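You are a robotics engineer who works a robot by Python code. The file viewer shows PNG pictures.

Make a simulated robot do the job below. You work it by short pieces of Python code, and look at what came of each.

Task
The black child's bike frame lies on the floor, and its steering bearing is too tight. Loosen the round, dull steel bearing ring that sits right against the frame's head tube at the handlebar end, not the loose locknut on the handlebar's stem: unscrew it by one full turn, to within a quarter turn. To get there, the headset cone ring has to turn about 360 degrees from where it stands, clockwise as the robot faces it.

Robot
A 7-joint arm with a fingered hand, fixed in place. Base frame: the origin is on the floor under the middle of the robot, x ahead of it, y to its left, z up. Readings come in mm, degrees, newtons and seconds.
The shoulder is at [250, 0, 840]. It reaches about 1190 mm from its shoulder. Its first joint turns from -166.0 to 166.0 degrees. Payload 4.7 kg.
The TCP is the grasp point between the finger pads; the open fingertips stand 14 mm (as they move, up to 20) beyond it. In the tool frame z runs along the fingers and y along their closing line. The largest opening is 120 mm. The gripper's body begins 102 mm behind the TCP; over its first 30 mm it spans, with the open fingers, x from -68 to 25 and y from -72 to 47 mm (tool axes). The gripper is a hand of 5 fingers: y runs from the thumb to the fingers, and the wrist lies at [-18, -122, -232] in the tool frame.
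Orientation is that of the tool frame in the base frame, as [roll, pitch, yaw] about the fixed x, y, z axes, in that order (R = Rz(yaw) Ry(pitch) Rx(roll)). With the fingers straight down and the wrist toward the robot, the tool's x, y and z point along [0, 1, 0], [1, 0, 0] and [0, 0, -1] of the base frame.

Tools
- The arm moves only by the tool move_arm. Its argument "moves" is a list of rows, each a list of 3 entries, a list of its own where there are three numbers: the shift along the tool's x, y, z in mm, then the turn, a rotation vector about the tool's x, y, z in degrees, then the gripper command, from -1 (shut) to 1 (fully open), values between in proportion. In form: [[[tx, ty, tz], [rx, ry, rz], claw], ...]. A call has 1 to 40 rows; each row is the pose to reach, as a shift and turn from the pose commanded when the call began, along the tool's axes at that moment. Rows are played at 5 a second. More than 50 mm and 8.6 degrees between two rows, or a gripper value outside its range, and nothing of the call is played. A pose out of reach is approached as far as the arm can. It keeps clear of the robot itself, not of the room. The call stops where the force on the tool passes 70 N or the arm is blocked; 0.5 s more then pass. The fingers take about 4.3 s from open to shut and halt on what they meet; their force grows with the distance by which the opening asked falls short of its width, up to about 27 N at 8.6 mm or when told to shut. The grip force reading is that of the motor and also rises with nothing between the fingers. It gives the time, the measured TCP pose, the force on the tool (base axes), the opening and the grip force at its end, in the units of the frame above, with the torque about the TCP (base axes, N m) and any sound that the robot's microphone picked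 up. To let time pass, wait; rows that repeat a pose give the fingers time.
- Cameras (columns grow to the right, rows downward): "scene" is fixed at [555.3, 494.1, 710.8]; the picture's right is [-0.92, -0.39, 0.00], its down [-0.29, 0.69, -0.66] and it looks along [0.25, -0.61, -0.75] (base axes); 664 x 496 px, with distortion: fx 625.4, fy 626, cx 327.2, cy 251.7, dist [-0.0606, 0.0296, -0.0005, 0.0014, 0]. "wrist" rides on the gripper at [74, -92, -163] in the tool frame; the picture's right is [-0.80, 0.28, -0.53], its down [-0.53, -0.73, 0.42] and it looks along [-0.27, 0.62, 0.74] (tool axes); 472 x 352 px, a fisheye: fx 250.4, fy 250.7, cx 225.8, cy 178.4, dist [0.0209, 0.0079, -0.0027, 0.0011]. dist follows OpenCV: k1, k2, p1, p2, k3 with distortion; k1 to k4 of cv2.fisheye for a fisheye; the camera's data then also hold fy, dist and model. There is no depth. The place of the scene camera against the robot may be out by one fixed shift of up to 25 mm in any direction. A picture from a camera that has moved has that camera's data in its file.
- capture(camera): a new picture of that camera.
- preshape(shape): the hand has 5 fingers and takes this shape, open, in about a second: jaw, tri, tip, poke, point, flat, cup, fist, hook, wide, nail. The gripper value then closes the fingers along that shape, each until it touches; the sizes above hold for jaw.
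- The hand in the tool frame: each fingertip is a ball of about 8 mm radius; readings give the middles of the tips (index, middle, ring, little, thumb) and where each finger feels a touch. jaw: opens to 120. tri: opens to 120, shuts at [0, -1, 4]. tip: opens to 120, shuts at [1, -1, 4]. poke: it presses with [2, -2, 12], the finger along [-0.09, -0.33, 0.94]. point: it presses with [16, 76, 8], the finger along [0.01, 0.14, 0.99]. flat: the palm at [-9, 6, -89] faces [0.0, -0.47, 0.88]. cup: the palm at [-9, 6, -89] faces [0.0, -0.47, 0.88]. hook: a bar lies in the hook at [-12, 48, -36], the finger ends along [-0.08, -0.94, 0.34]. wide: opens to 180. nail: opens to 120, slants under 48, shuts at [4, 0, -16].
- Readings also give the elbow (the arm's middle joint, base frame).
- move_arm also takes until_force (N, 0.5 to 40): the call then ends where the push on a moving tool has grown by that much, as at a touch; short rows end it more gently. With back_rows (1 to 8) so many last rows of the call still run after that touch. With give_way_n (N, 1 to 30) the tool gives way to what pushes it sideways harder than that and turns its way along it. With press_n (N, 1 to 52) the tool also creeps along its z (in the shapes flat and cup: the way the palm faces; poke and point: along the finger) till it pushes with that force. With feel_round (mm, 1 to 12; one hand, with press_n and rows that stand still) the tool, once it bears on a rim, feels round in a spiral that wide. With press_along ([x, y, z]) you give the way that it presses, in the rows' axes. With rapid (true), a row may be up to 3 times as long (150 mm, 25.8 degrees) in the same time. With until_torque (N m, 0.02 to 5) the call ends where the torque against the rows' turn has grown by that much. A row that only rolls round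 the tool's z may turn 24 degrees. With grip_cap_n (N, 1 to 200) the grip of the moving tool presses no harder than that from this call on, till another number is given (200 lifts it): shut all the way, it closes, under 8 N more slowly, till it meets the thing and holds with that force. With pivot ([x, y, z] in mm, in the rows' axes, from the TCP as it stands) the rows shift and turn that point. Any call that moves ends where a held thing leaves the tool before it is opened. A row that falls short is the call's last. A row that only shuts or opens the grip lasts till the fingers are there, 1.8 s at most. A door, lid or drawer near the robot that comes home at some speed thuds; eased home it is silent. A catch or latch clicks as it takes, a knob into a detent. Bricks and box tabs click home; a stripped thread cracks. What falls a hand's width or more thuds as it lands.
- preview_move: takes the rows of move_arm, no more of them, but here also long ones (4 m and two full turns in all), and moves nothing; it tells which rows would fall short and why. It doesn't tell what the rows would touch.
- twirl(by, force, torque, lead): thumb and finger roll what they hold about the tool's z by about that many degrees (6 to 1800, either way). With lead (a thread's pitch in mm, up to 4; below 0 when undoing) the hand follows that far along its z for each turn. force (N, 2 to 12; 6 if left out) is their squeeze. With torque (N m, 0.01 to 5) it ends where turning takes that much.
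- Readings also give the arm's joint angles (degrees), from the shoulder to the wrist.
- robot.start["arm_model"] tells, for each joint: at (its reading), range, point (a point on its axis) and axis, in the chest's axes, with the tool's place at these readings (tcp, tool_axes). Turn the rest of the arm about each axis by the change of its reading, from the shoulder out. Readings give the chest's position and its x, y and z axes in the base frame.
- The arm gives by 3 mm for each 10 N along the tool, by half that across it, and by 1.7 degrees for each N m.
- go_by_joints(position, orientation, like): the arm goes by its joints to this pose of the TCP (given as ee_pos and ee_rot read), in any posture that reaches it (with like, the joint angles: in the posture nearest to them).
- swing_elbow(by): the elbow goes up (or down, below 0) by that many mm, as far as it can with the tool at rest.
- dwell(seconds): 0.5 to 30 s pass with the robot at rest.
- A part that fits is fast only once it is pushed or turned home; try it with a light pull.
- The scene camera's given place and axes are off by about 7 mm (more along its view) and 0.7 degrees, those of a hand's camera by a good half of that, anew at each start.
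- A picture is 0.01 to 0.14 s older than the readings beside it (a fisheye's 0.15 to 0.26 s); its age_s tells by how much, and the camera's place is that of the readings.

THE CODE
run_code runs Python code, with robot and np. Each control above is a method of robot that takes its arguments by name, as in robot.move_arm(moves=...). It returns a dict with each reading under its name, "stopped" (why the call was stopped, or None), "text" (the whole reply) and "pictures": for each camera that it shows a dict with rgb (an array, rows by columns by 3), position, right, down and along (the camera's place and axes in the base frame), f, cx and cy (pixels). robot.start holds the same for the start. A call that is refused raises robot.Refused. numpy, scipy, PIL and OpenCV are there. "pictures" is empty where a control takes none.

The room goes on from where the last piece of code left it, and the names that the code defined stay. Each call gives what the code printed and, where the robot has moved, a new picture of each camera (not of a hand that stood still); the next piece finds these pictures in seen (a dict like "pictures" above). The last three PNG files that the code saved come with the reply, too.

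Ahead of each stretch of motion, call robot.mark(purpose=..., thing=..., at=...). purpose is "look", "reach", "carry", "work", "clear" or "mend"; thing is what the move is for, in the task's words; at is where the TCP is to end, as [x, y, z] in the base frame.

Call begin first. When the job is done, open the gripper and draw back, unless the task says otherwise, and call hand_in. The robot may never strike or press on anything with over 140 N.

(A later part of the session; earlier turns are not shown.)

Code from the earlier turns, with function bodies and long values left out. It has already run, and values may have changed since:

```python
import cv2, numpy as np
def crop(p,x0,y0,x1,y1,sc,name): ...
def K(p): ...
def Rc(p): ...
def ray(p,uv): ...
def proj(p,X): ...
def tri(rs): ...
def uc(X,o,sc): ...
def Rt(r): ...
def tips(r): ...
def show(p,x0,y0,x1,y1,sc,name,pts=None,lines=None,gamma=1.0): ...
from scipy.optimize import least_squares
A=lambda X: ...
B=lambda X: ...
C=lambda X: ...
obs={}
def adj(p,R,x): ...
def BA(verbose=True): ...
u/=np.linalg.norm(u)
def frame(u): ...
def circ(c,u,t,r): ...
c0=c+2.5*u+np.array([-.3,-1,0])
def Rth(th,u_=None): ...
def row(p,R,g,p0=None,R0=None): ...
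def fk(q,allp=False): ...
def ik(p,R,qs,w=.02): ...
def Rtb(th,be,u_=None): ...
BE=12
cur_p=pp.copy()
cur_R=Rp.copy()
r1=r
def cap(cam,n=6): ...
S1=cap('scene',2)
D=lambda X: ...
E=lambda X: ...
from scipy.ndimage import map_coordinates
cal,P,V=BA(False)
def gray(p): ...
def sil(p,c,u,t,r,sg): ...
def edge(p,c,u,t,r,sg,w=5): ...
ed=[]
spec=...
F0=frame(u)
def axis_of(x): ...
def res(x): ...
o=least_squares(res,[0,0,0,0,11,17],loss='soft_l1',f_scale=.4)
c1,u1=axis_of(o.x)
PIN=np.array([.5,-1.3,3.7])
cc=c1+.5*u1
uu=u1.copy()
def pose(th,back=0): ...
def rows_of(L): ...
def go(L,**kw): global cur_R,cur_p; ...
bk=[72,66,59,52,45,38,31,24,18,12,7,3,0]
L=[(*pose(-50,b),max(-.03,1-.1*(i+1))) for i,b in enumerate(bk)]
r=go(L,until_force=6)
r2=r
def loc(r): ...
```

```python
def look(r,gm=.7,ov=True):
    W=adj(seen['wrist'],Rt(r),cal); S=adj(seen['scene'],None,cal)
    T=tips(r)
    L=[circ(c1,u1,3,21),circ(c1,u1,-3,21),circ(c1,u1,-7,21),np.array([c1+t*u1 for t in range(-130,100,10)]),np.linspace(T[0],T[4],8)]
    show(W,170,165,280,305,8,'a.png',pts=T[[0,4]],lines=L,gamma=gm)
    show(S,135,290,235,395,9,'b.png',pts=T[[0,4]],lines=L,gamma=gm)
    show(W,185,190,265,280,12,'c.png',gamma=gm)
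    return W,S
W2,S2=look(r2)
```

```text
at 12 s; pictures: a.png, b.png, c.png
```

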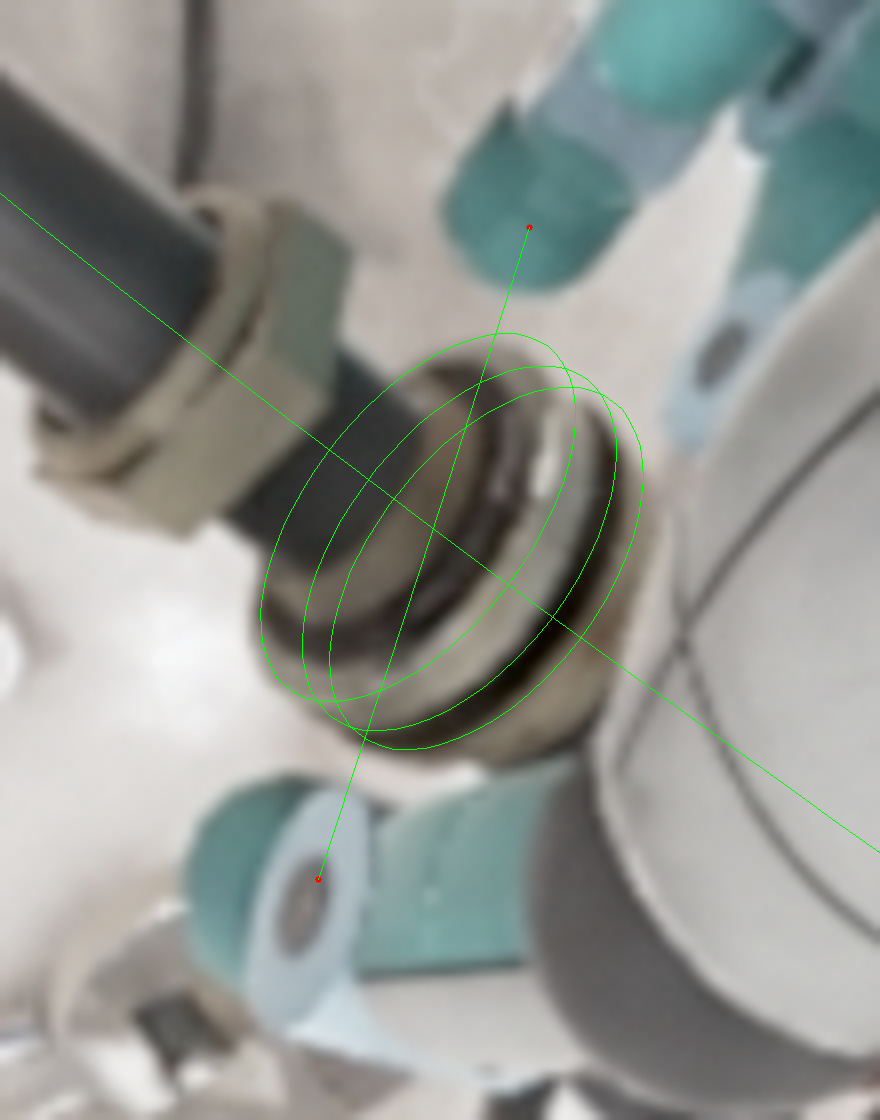

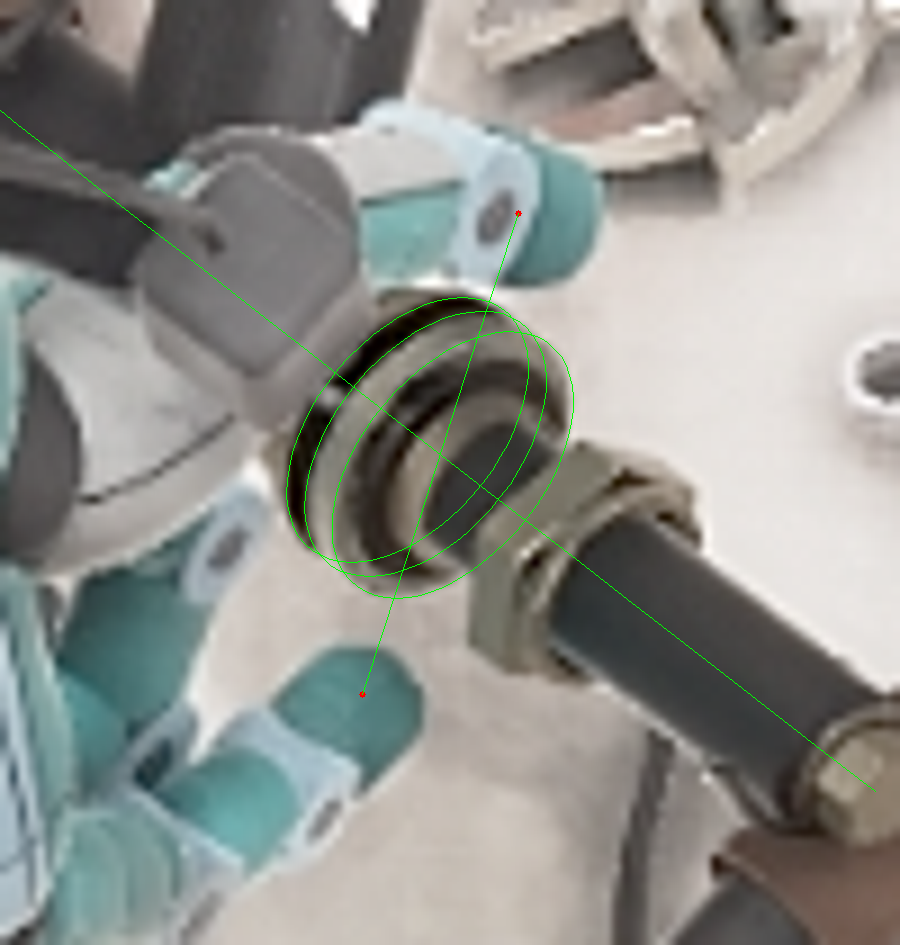

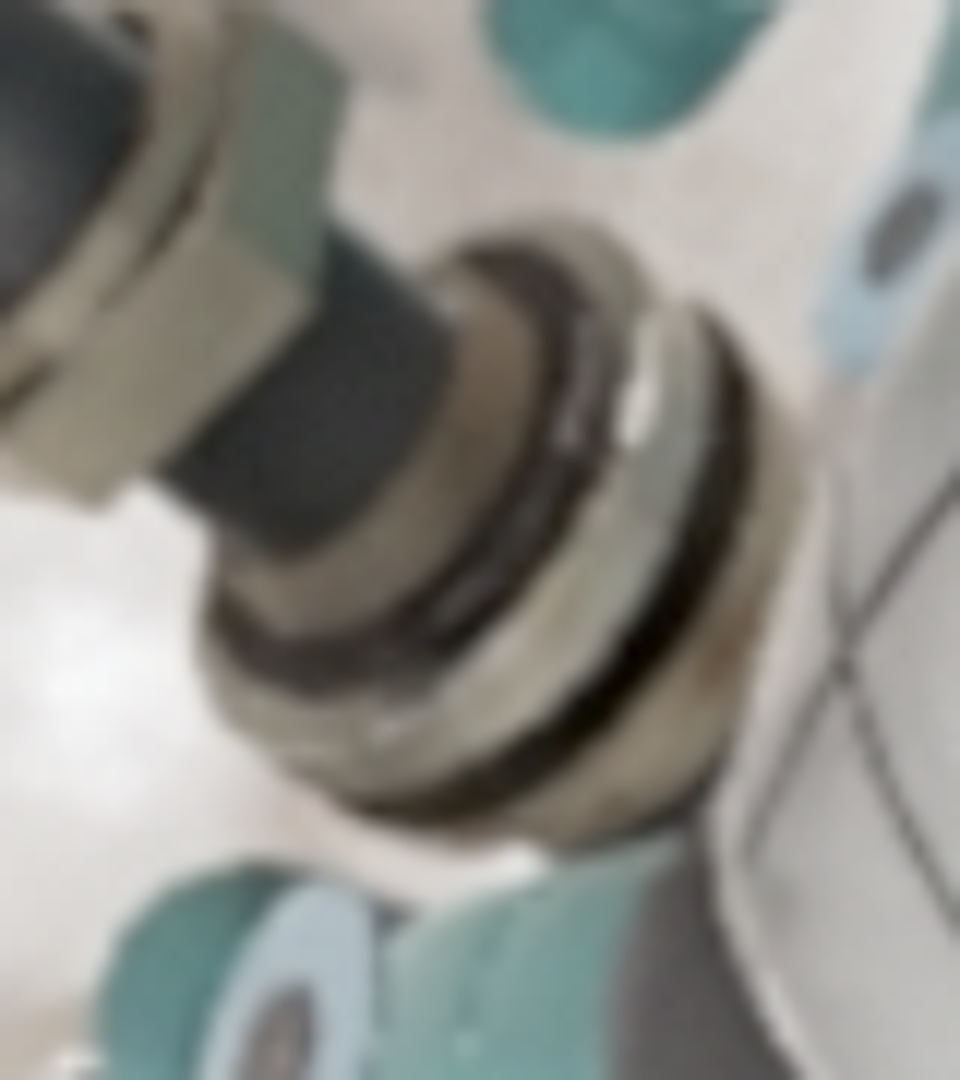

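```python
robot.mark(purpose='reach',thing='headset cone ring',at=pose(-50)[0].round(0).tolist())
r=go([(*pose(-50),-1)],grip_cap_n=20); print(r['text']); r3=r
def rep(r):
    R=Rt(r); Fm=frame(uu); y=Fm.T@R[:,1]; th=np.degrees(np.arctan2(-y[2],y[1]))
    Fr=Rth(th,uu); f=np.array(r['ft_force']); tq=np.array(r['wrist_torque'])+np.cross((np.array(r['ee_pos'])-cc)/1000,f)
    print('th %.1f'%th,'F',(Fr.T@f).round(1),'T',(Fr.T@tq).round(2),'w',r['width'],'g',r['gripper_force'],'tips',np.array(loc(r)).tolist(),'dp',(Fr.T@(np.array(r['ee_pos'])-cur_p)).round(1),{k:v for k,v in r.items() if 'touch' in k or 'sound' in k or 'feel' in k})
    return th
rep(r)
```

```text
clock: 14.0
ee_pos: [900.0, 169.4, 74.5]
ee_rot: [-130.6, 1.5, 170.5]
ft_force: [-1.3, 0.7, 0.3]
mean force: [-0.16, -0.22, -0.03]
wrist_torque: [0.08, -0.01, -0.02]
width: 34.0
gripper_force: 20.5
shape: tip
fingertips: [[0.2, 23.5, 3.9], [-10.0, -3.8, -64.0], [-28.8, -9.8, -72.2], [-42.9, -8.8, -79.1], [0.0, -27.7, 3.0]]
touch: [[0.2, 18.4, 5.1], -, -, -, [-0.1, -22.5, 1.2]]
joint angles: [-21.3, 105.3, 3.7, 37.5, -17.9, 40.1, -44.6]
elbow: [672.4, 163.2, 655.2]
joints allow a turn about the tool's z of: [100.0, -10.0]
chest position: [249.4, 0.3, 839.8]
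chest axes: [[1.0, 0.0, -0.0002], [0.0, 1.0, -0.0001], [0.0002, 0.0001, 1.0]]
th -49.8 F [ 1.5  0.1 -0.3] T [-0.08  0.01 -0.01] w 34.0 g 20.5 tips [[0.2, 24.5, -141.2], [0.0, 26.7, 39.6]] dp [-0.  -0.3  0.5] {'touch': [[0.2, 18.4, 5.1], None, None, None, [-0.1, -22.5, 1.2]]}
at 14 s; pictures: scene, wrist
```

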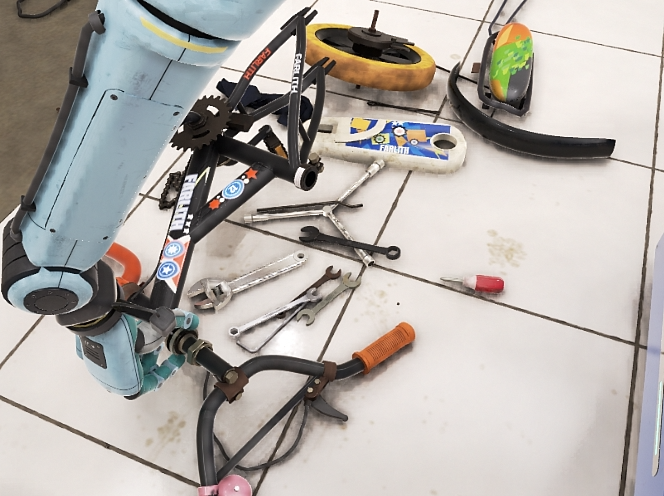

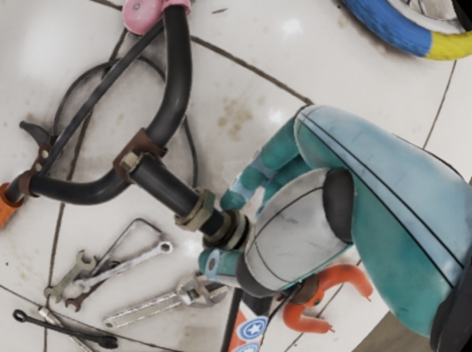

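```python
W3,S3=look(r3)
```

```text
at 14 s; pictures: a.png, b.png, c.png
```

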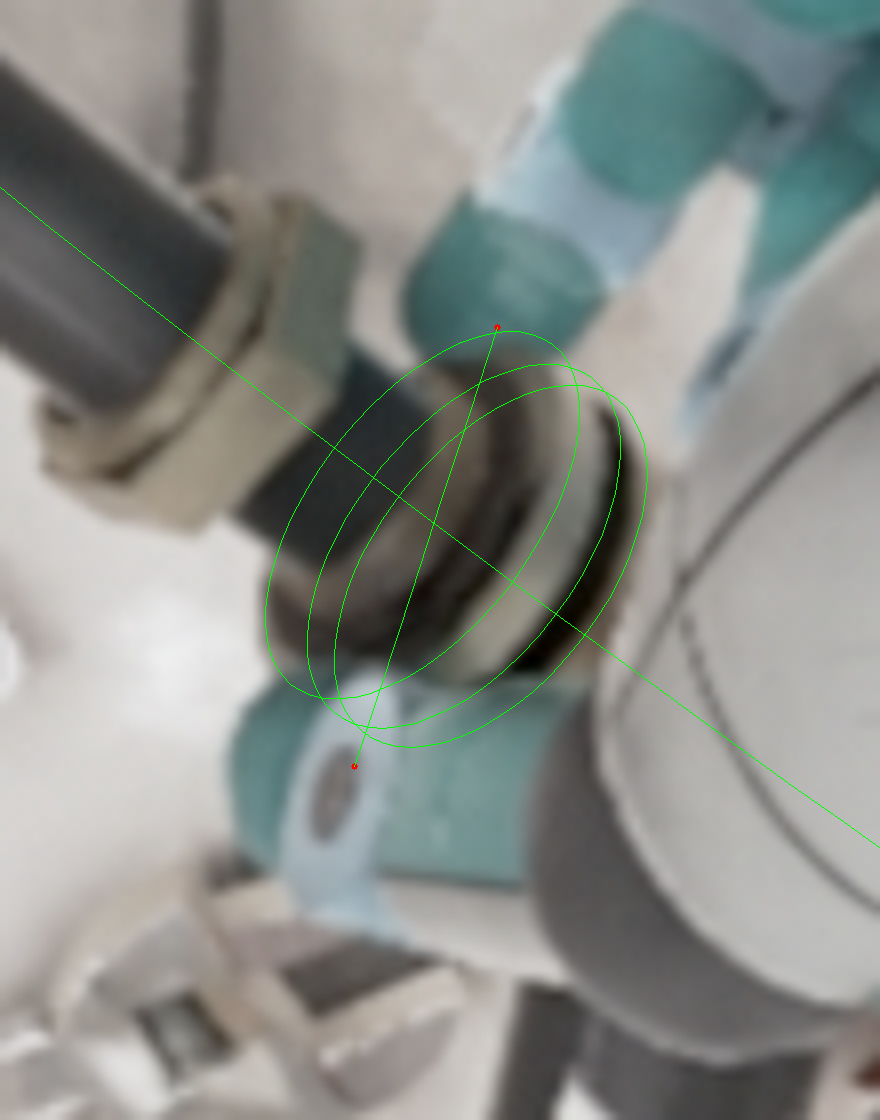

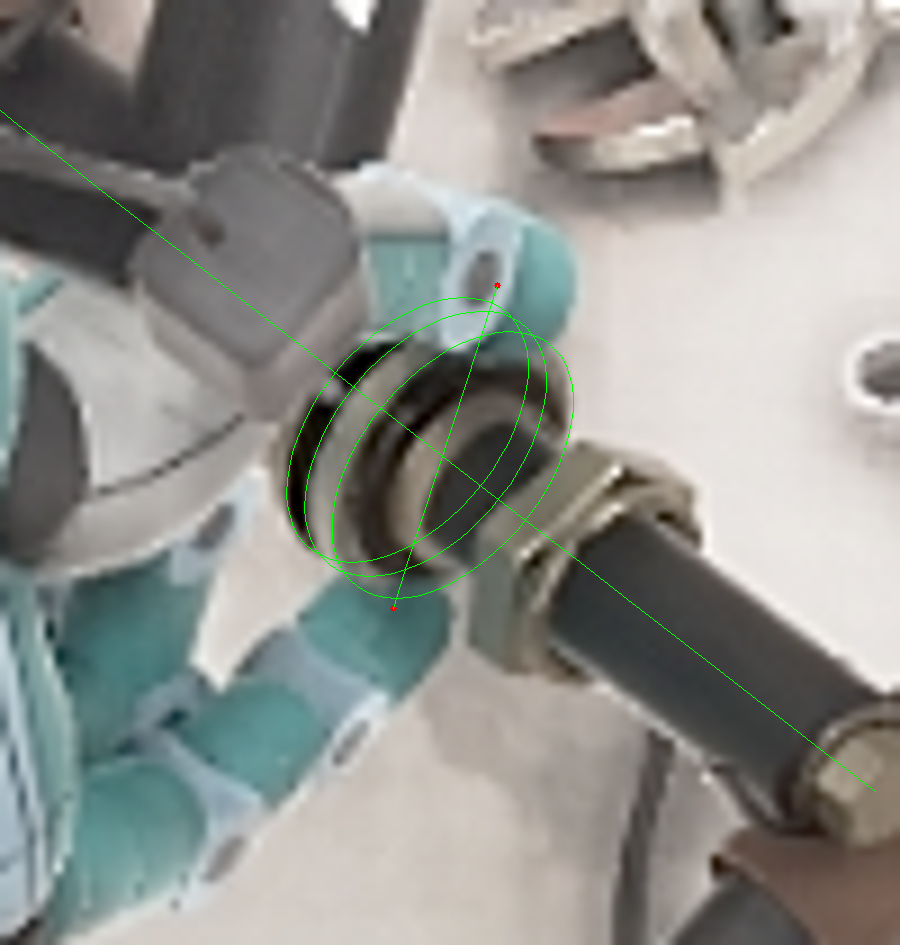

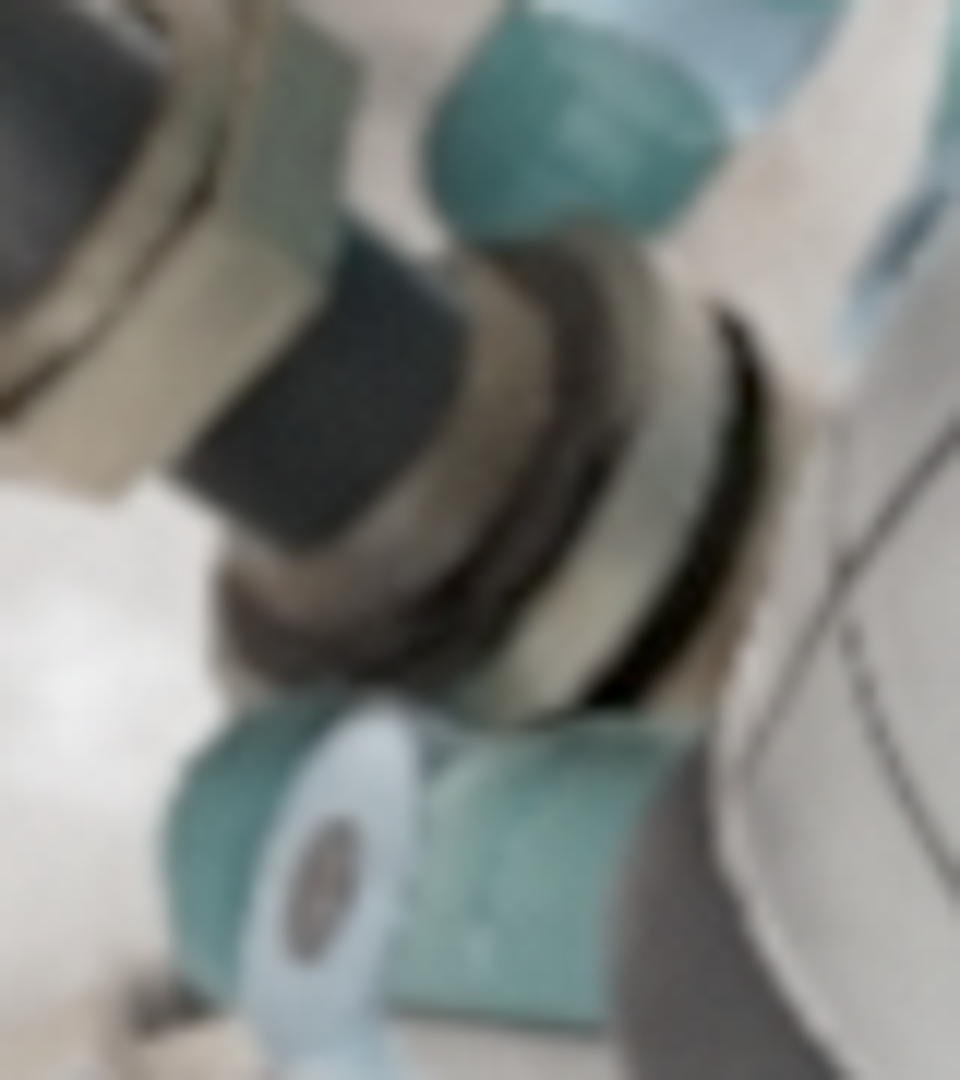

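```python
robot.mark(purpose='work',thing='headset cone ring',at=pose(40)[0].round(0).tolist())
r=go([(*pose(t),-1) for t in(-47,-42,-36.5,-31,-25.5,-20)]); print(r['text']); rep(r); r4=r
```

```text
clock: 15.7
ee_pos: [899.8, 169.1, 76.6]
ee_rot: [-159.7, 5.2, 165.3]
ft_force: [-1.1, -2.0, 1.5]
wrist_torque: [-0.07, 0.01, 0.0]
width: 32.7
gripper_force: 19.8
shape: tip
fingertips: [[0.2, 23.5, 3.9], [-9.6, -2.5, -70.1], [-29.7, -7.0, -77.2], [-43.9, -5.6, -84.4], [-0.4, -28.6, 3.7]]
touch: [[0.3, 17.1, 4.8], -, -, -, [-0.3, -22.7, 3.6]]
joint angles: [-12.2, 83.9, 32.5, 40.6, 50.3, 16.3, -111.6]
elbow: [681.8, 92.8, 719.9]
joints allow a turn about the tool's z of: [150.0, -50.0]
chest position: [249.4, 0.3, 839.8]
chest axes: [[1.0, 0.0004, -0.0001], [-0.0004, 1.0, -0.0001], [0.0001, 0.0001, 1.0]]
th -20.3 F [ 0.6 -2.6 -0.6] T [ 0.06 -0.01  0.01] w 32.7 g 19.8 tips [[0.4, 24.9, -109.6], [-0.0, 27.2, 68.4]] dp [ 0.3  0.1 -0.4] {'touch': [[0.3, 17.1, 4.8], None, None, None, [-0.3, -22.7, 3.6]]}
at 16 s; pictures: scene, wrist
```

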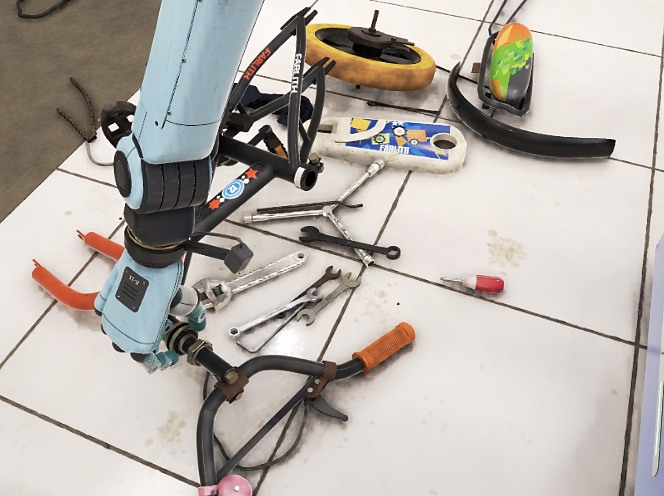

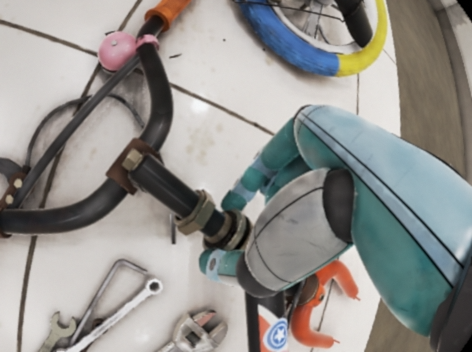

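```python
W4,S4=look(r4)
```

```text
at 16 s; pictures: a.png, b.png, c.png
```

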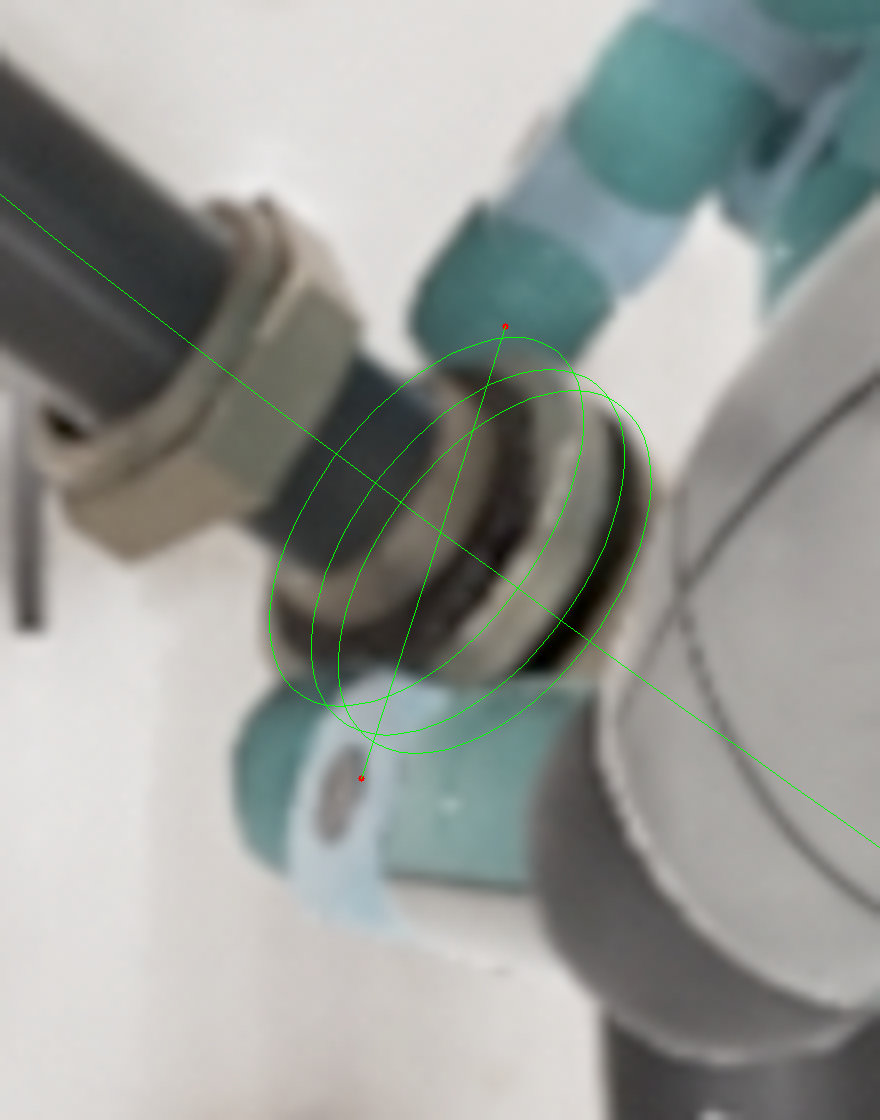

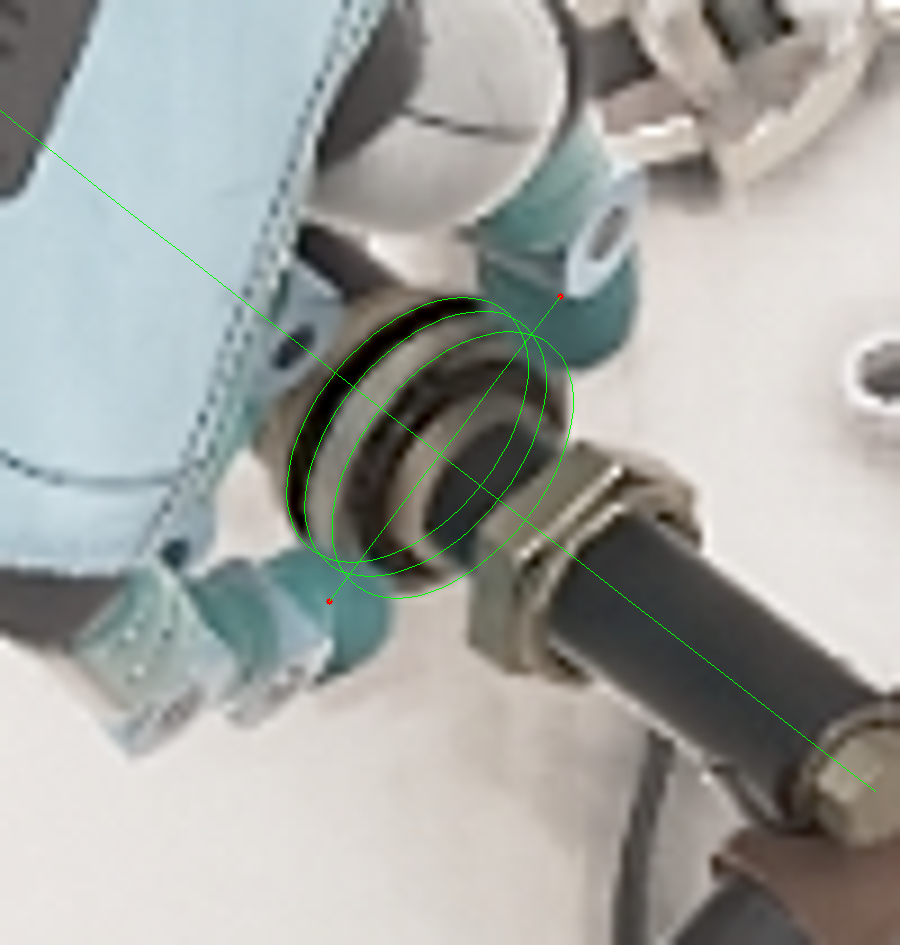

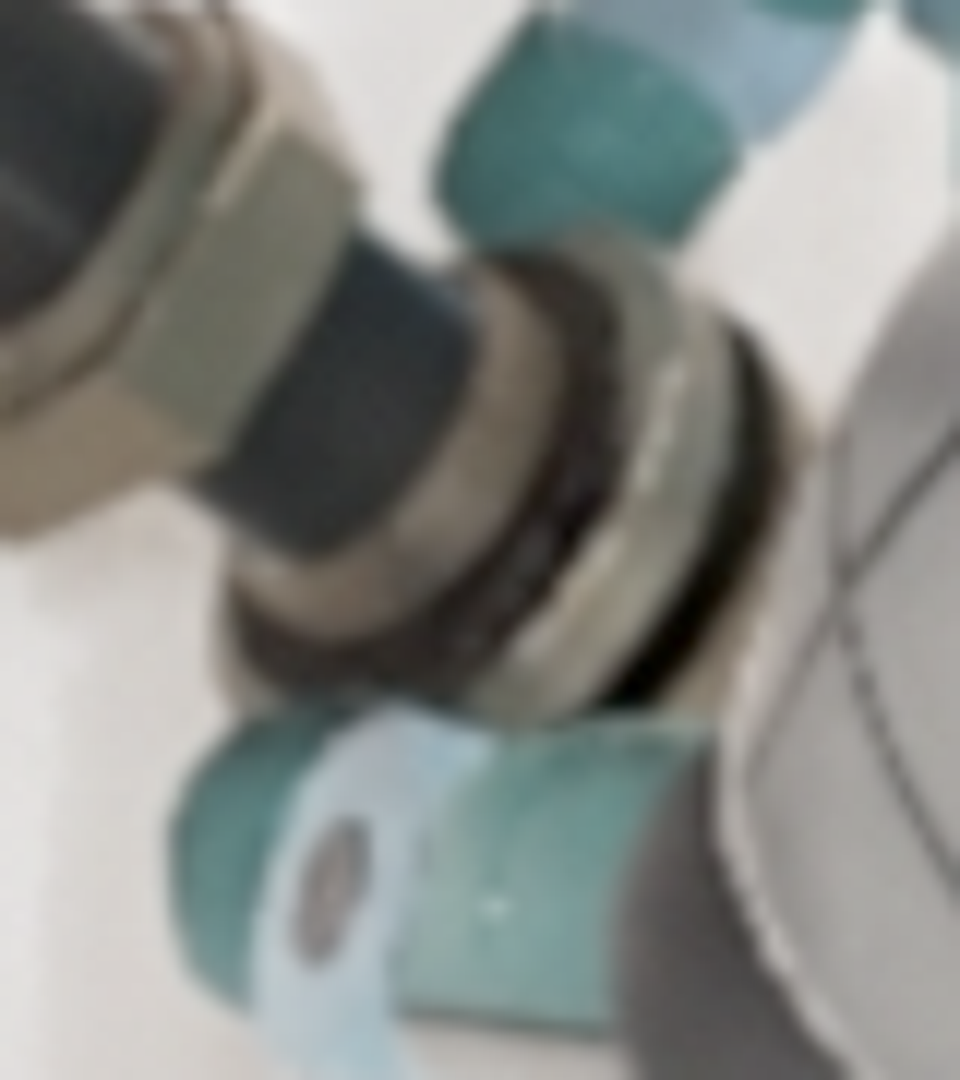

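```python
show(V['S0'],230,110,360,220,8,'a.png',gamma=.6)
show(adj(S1,None,cal),230,110,360,220,8,'b.png',gamma=.6)
show(V['W0'],220,250,380,352,7,'c.png',gamma=.6)
for th in(0,10,20,25,30,35,40):
    p,R=pose(th); print(th,'wrist',(p+R@[-18,-122,-232]).round(0),'flange',(p+R@[-18,-70,-163]).round(0),'cam',(p+R@[74,-92,-163]).round(0))
for z in(100,120,140,160,180):
    o_,d_=ray(V['S0'],(308,178)); print((o_+d_*(z-o_[2])/d_[2]).round(0))
```

```text
0 wrist [855.  54. 310.] flange [878. 101. 241.] cam [785. 109. 232.]
10 wrist [840.  18. 285.] flange [868.  75. 226.] cam [775.  87. 214.]
20 wrist [826. -13. 254.] flange [858.  52. 208.] cam [766.  68. 192.]
25 wrist [820. -27. 237.] flange [853.  42. 196.] cam [762.  60. 180.]
30 wrist [813. -39. 218.] flange [849.  32. 184.] cam [758.  53. 167.]
35 wrist [808. -49. 199.] flange [845.  24. 172.] cam [755.  47. 153.]
40 wrist [802. -58. 178.] flange [841.  17. 158.] cam [752.  43. 139.]
[ 860. -140.  100.]
[ 851. -120.  120.]
[ 842. -100.  140.]
[833. -80. 160.]
[823. -59. 180.]
at 16 s; pictures: a.png, b.png, c.png
```

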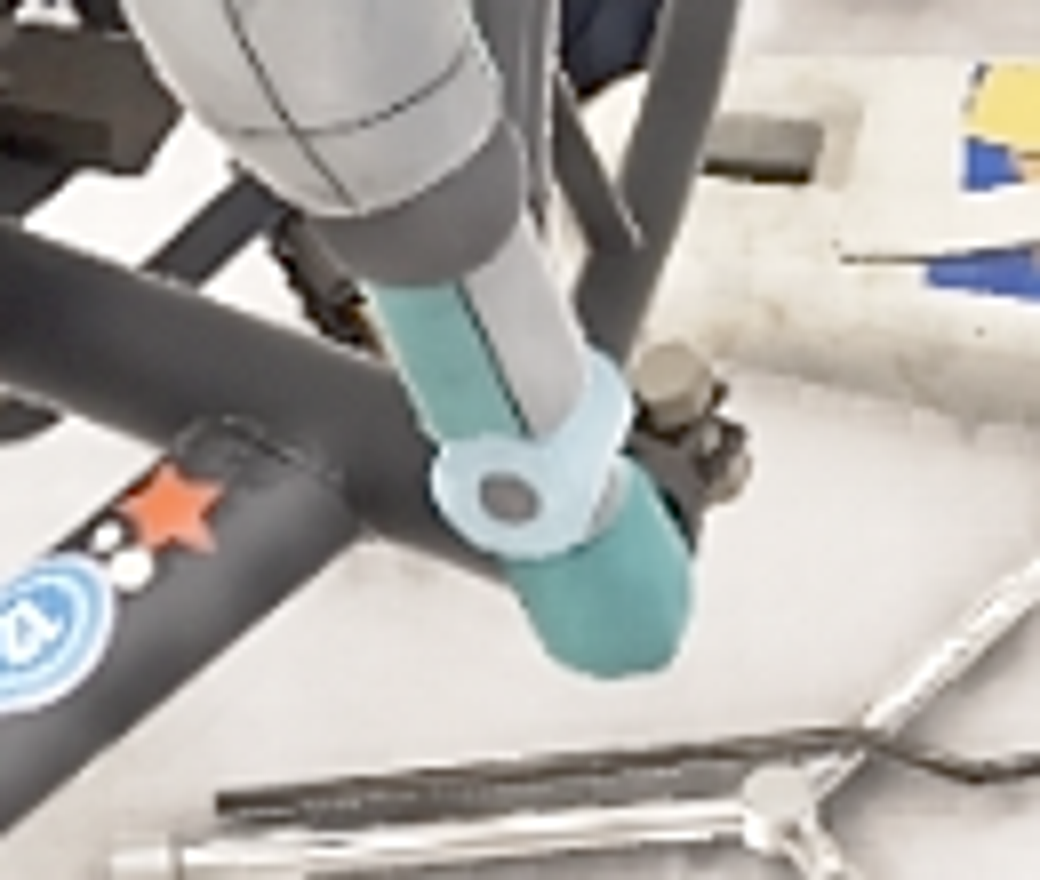

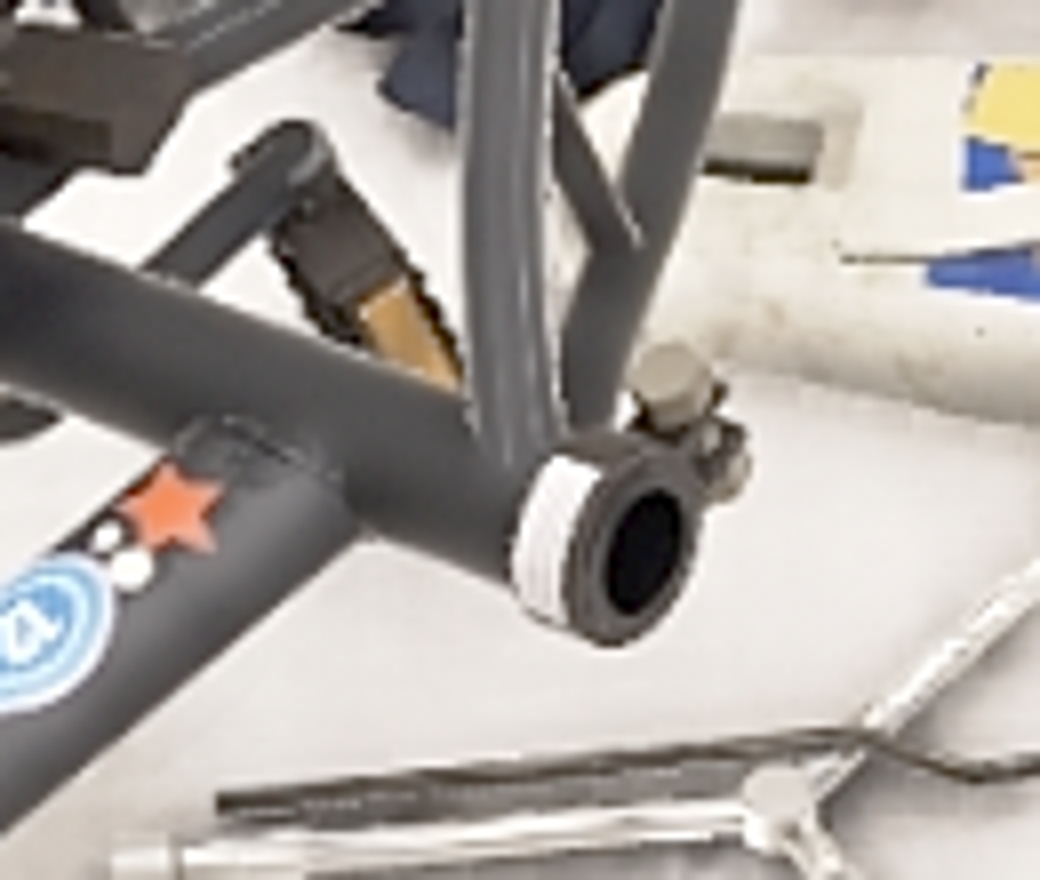

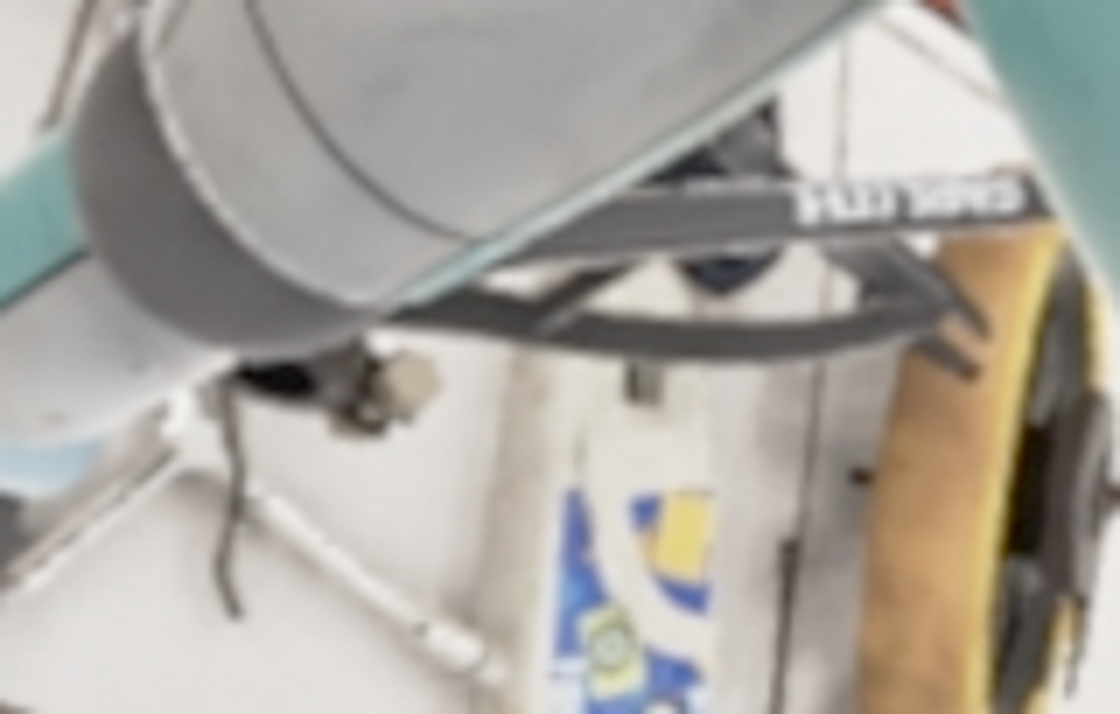

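```python
sb,e=tri([ray(V['S0'],uc((672,378),(230,110),8)),ray(V['W0'],uc((410,383),(220,250),7))]); print(sb,e)
st,e=tri([ray(V['S0'],uc((645,550),(230,110),8)),ray(V['W0'],uc((275,378),(220,250),7))]); print(st,e)
for th in(0,10,15,20,22,25,30,35,40):
    p,R=pose(th); w=p+R@[-18,-122,-232]; fl=p+R@[-18,-70,-163]
    seg=np.linspace(w,fl,10)
    print(th,np.linalg.norm(seg-st,axis=1).min().round(0),np.linalg.norm(seg-sb,axis=1).min().round(0))
R=Rt(r4); w=np.array(r4['ee_pos'])+R@[-18,-122,-232]
v=w-S4['position']; v/=np.linalg.norm(v)
show(S4,60,60,300,380,3,'a.png',pts=[w],lines=[circ(w,v,0,40),circ(w,v,0,60)])
```

```text
[ 836.87711057 -110.34497217  171.80275543] [array([-0.2, -0.2,  0.1]), array([ 0.2,  0.2, -0.1])]
[833.29505588 -90.13936859 150.60642194] [array([-0.7, -0.5,  0.2]), array([ 0.7,  0.5, -0.2])]
0 211.0 215.0
10 172.0 171.0
15 151.0 149.0
20 129.0 128.0
22 121.0 120.0
25 108.0 107.0
30 87.0 89.0
35 68.0 73.0
40 53.0 63.0
at 16 s; pictures: a.png
```

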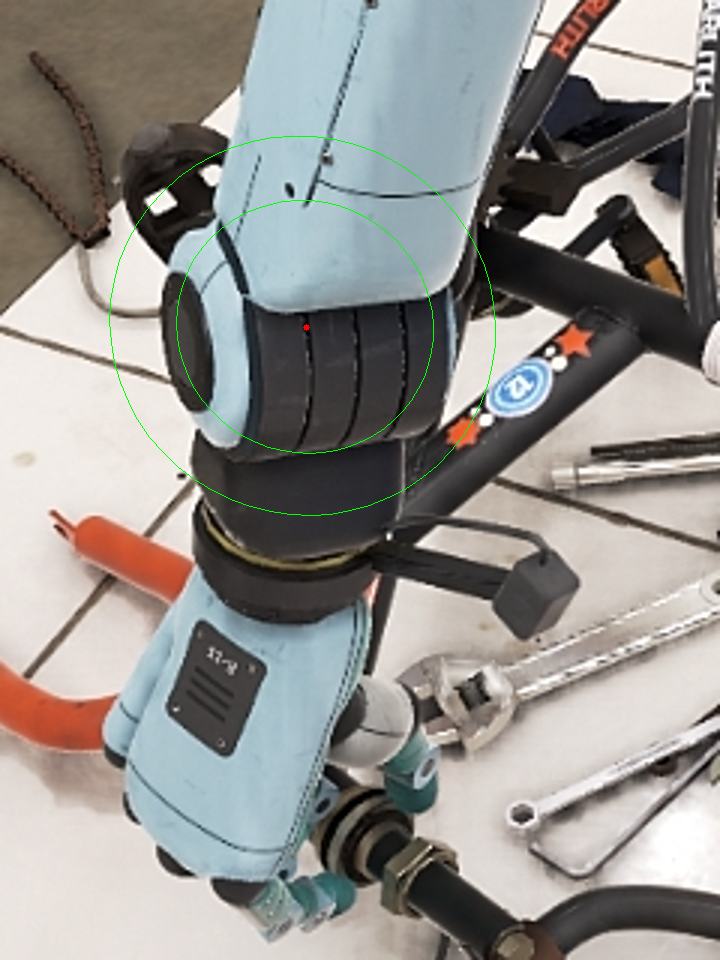

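```python
PIN=np.array([.5,-1.8,3.7])
robot.mark(purpose='work',thing='headset cone ring',at=pose(22)[0].round(0).tolist())
r=go([(*pose(t),-1) for t in(-16,-10,-4,2,8,14,19,22)]); print(r['text']); rep(r); r5=r
```

```text
clock: 17.8
ee_pos: [898.1, 164.7, 77.3]
ee_rot: [158.1, 5.1, 156.8]
ft_force: [-2.9, -2.5, 0.7]
wrist_torque: [-0.04, 0.06, 0.01]
width: 32.7
gripper_force: 19.4
shape: tip
fingertips: [[0.2, 23.5, 3.9], [-9.6, -2.5, -70.1], [-29.7, -7.0, -77.2], [-43.9, -5.6, -84.4], [-0.4, -28.6, 3.7]]
touch: [[-0.5, 16.8, 5.6], -, -, -, [0.2, -22.5, 3.2]]
joint angles: [1.9, 88.5, 53.2, 14.7, 98.5, 52.1, -158.4]
elbow: [609.3, -11.1, 630.0]
joints allow a turn about the tool's z of: [60.0, -70.0]
chest position: [249.4, 0.2, 839.8]
chest axes: [[1.0, 0.0001, -0.0001], [-0.0001, 1.0, 0.0], [0.0001, 0.0, 1.0]]
th 21.9 F [ 2.  -2.9 -1.7] T [0.05 0.03 0.01] w 32.7 g 19.4 tips [[0.7, 23.2, -66.5], [0.1, 28.9, 110.0]] dp [ 0.5 -2.1 -0.8] {'touch': [[-0.5, 16.8, 5.6], None, None, None, [0.2, -22.5, 3.2]]}
at 18 s; pictures: scene, wrist
```

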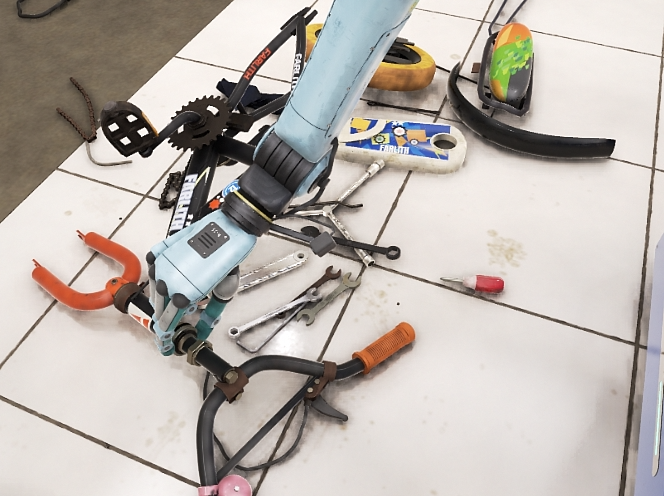

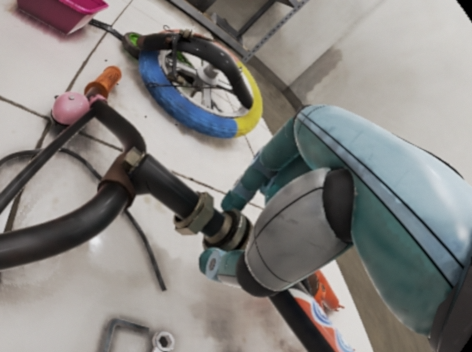

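```python
W5,S5=look(r5)
```

```text
at 18 s; pictures: a.png, b.png, c.png
```

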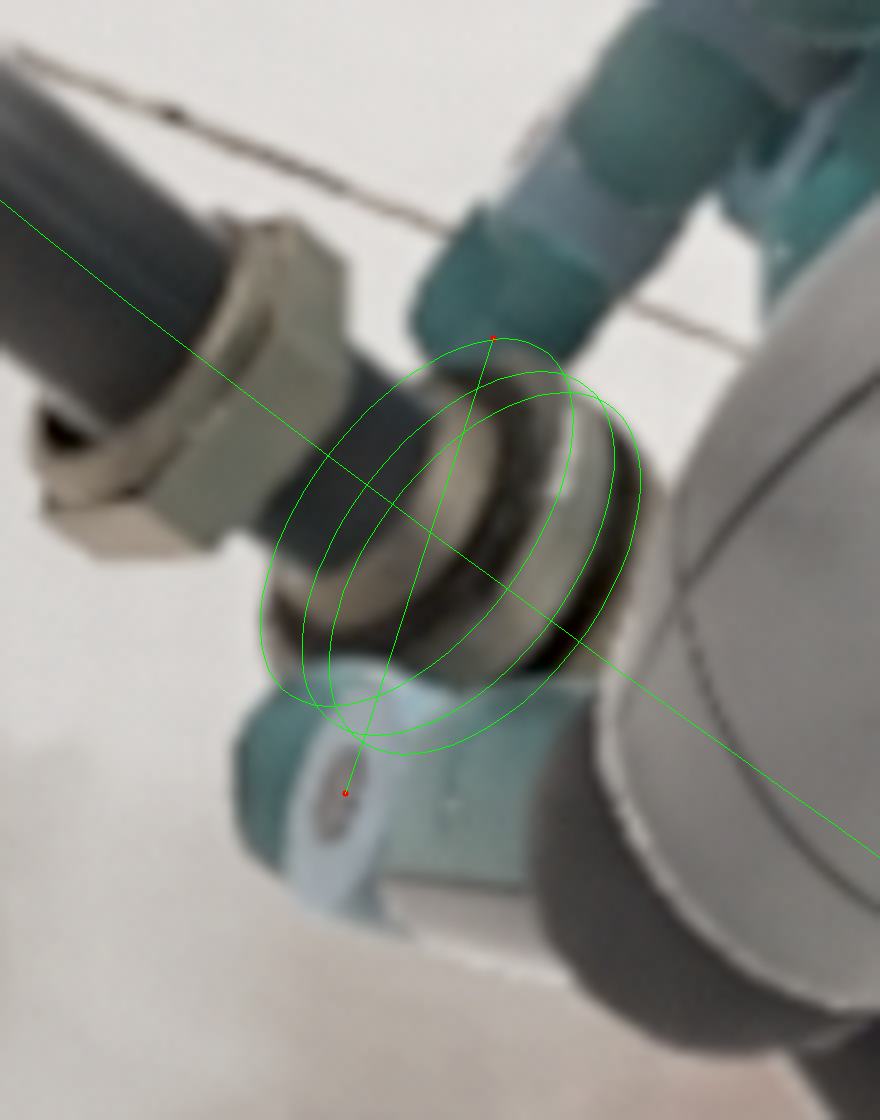

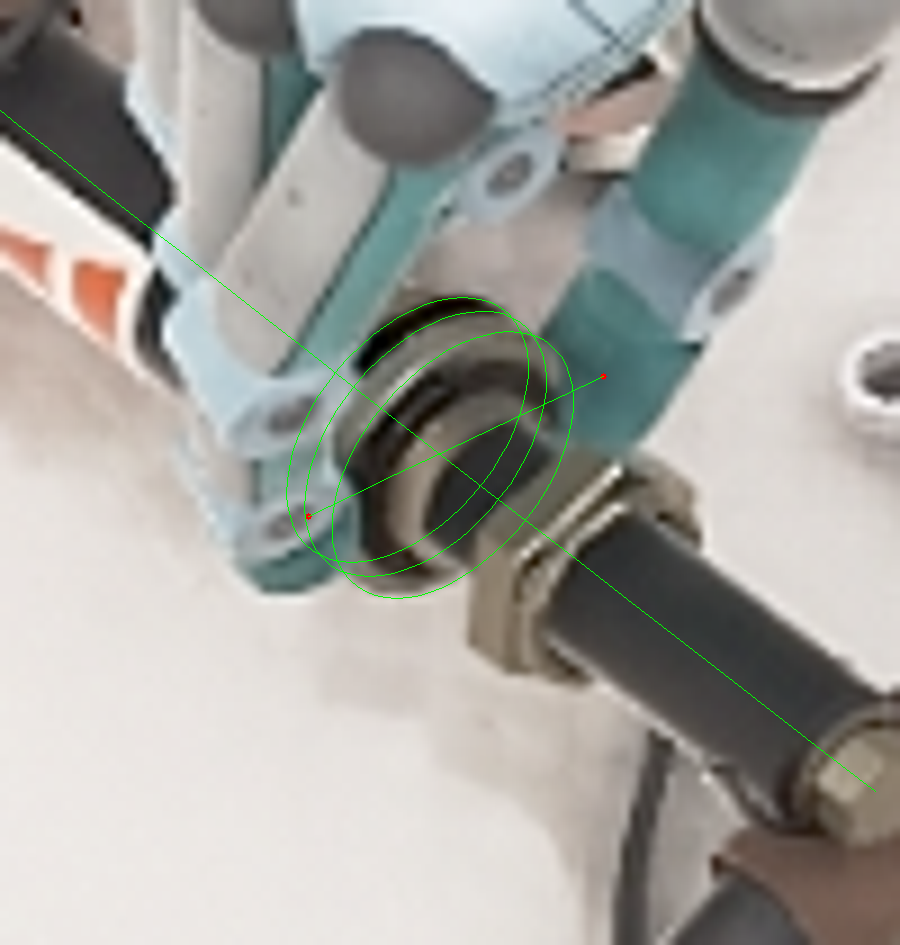

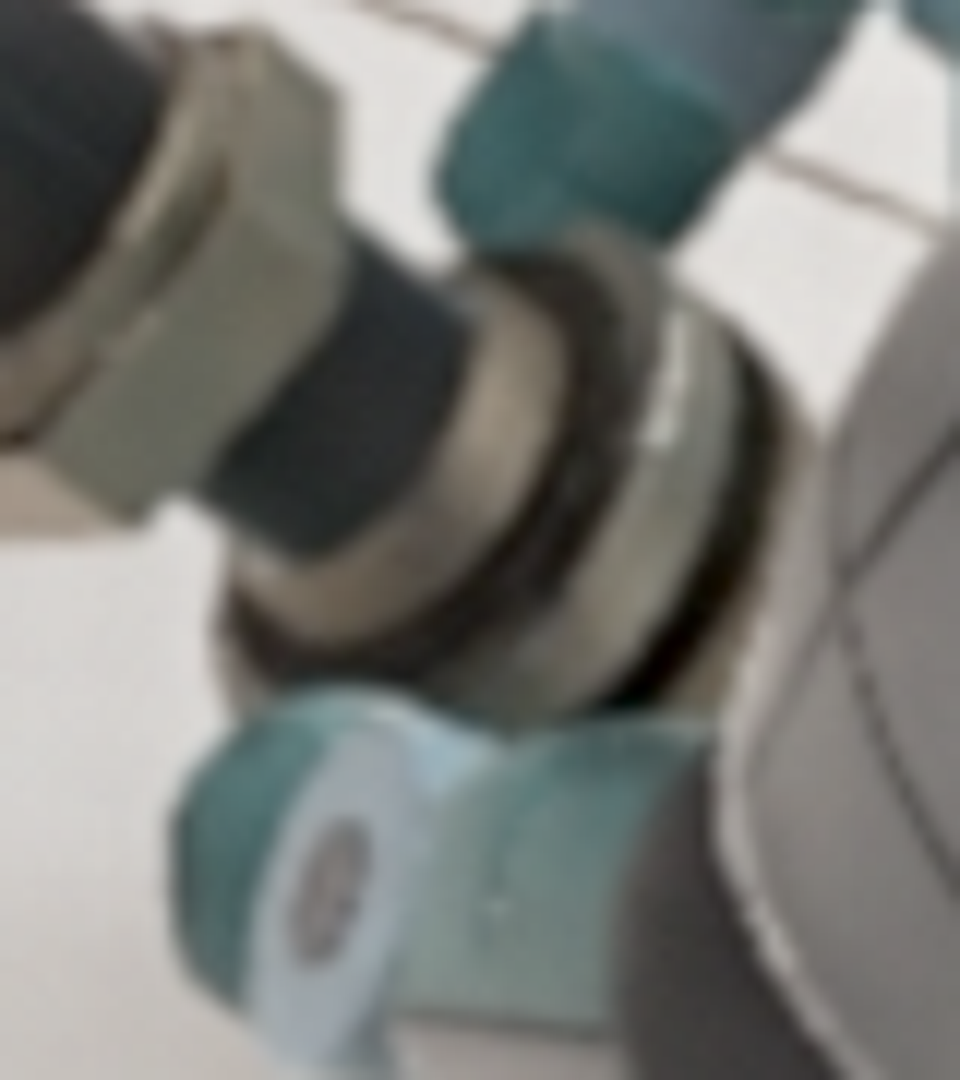

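```python
cc=cc+frame(uu)@np.array([.4,-1.5,0]); PIN=np.array([.5,-2.,3.7])
BACK=[18,11,3,-5,-12,-19,-26,-33,-40,-46,-50]
FWD=[-47,-42,-36,-30,-24,-18,-12,-5,2,9,15,19.5,22]
log=[(-49.8,21.9)]; pics=[]
def regrip():
    robot.mark(purpose='reach',thing='headset cone ring',at=pose(-50)[0].round(0).tolist())
    r=go([(cur_p,cur_R,-.03)]+[(*pose(t),-.03) for t in BACK]); rep(r); pics.append(('open',r))
    assert r['stopped'] is None
    r=go([(*pose(-50),-1)],grip_cap_n=20); a=rep(r); pics.append(('shut',r))
    return r,a
def stroke(a):
    robot.mark(purpose='work',thing='headset cone ring',at=pose(22)[0].round(0).tolist())
    r=go([(*pose(t),-1) for t in FWD]); b=rep(r); pics.append(('end',r)); log.append((a,b))
    print('total',sum(y-x for x,y in log),r['joint angles']); return r
r,a=regrip()
assert r['touch'][0] and r['touch'][4] and 30<r['width']<42
r6=stroke(a)
```

```text
th -49.9 F [-0.4  0.6  0.6] T [-0.    0.02  0.02] w 58.8 g 0.0 tips [[-0.4, 37.3, -144.6], [-0.1, 39.0, 42.2]] dp [-0.4 -0.9  0.3] {}
th -50.0 F [0.3 0.1 0.4] T [-0.01  0.01 -0.03] w 32.7 g 20.3 tips [[0.2, 24.6, -145.2], [0.4, 26.0, 45.5]] dp [-0.5  0.8  1.3] {'touch': [[-1.5, 18.1, 4.5], None, None, None, [0.1, -20.9, 3.8]]}
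th 21.7 F [0.7 2.8 1.9] T [ 0.03 -0.02 -0.04] w 31.5 g 19.9 tips [[-0.9, 22.2, -68.1], [-1.4, 28.9, 112.4]] dp [-1.2 -2.3  0.7] {'touch': [[-1.3, 19.3, 4.2], None, None, None, [-0.7, -20.4, 5.0]]}
total 143.31176035767075 [1.9, 88.6, 53.7, 13.9, 98.6, 51.8, -158.2]
at 27 s; pictures: scene, wrist
```

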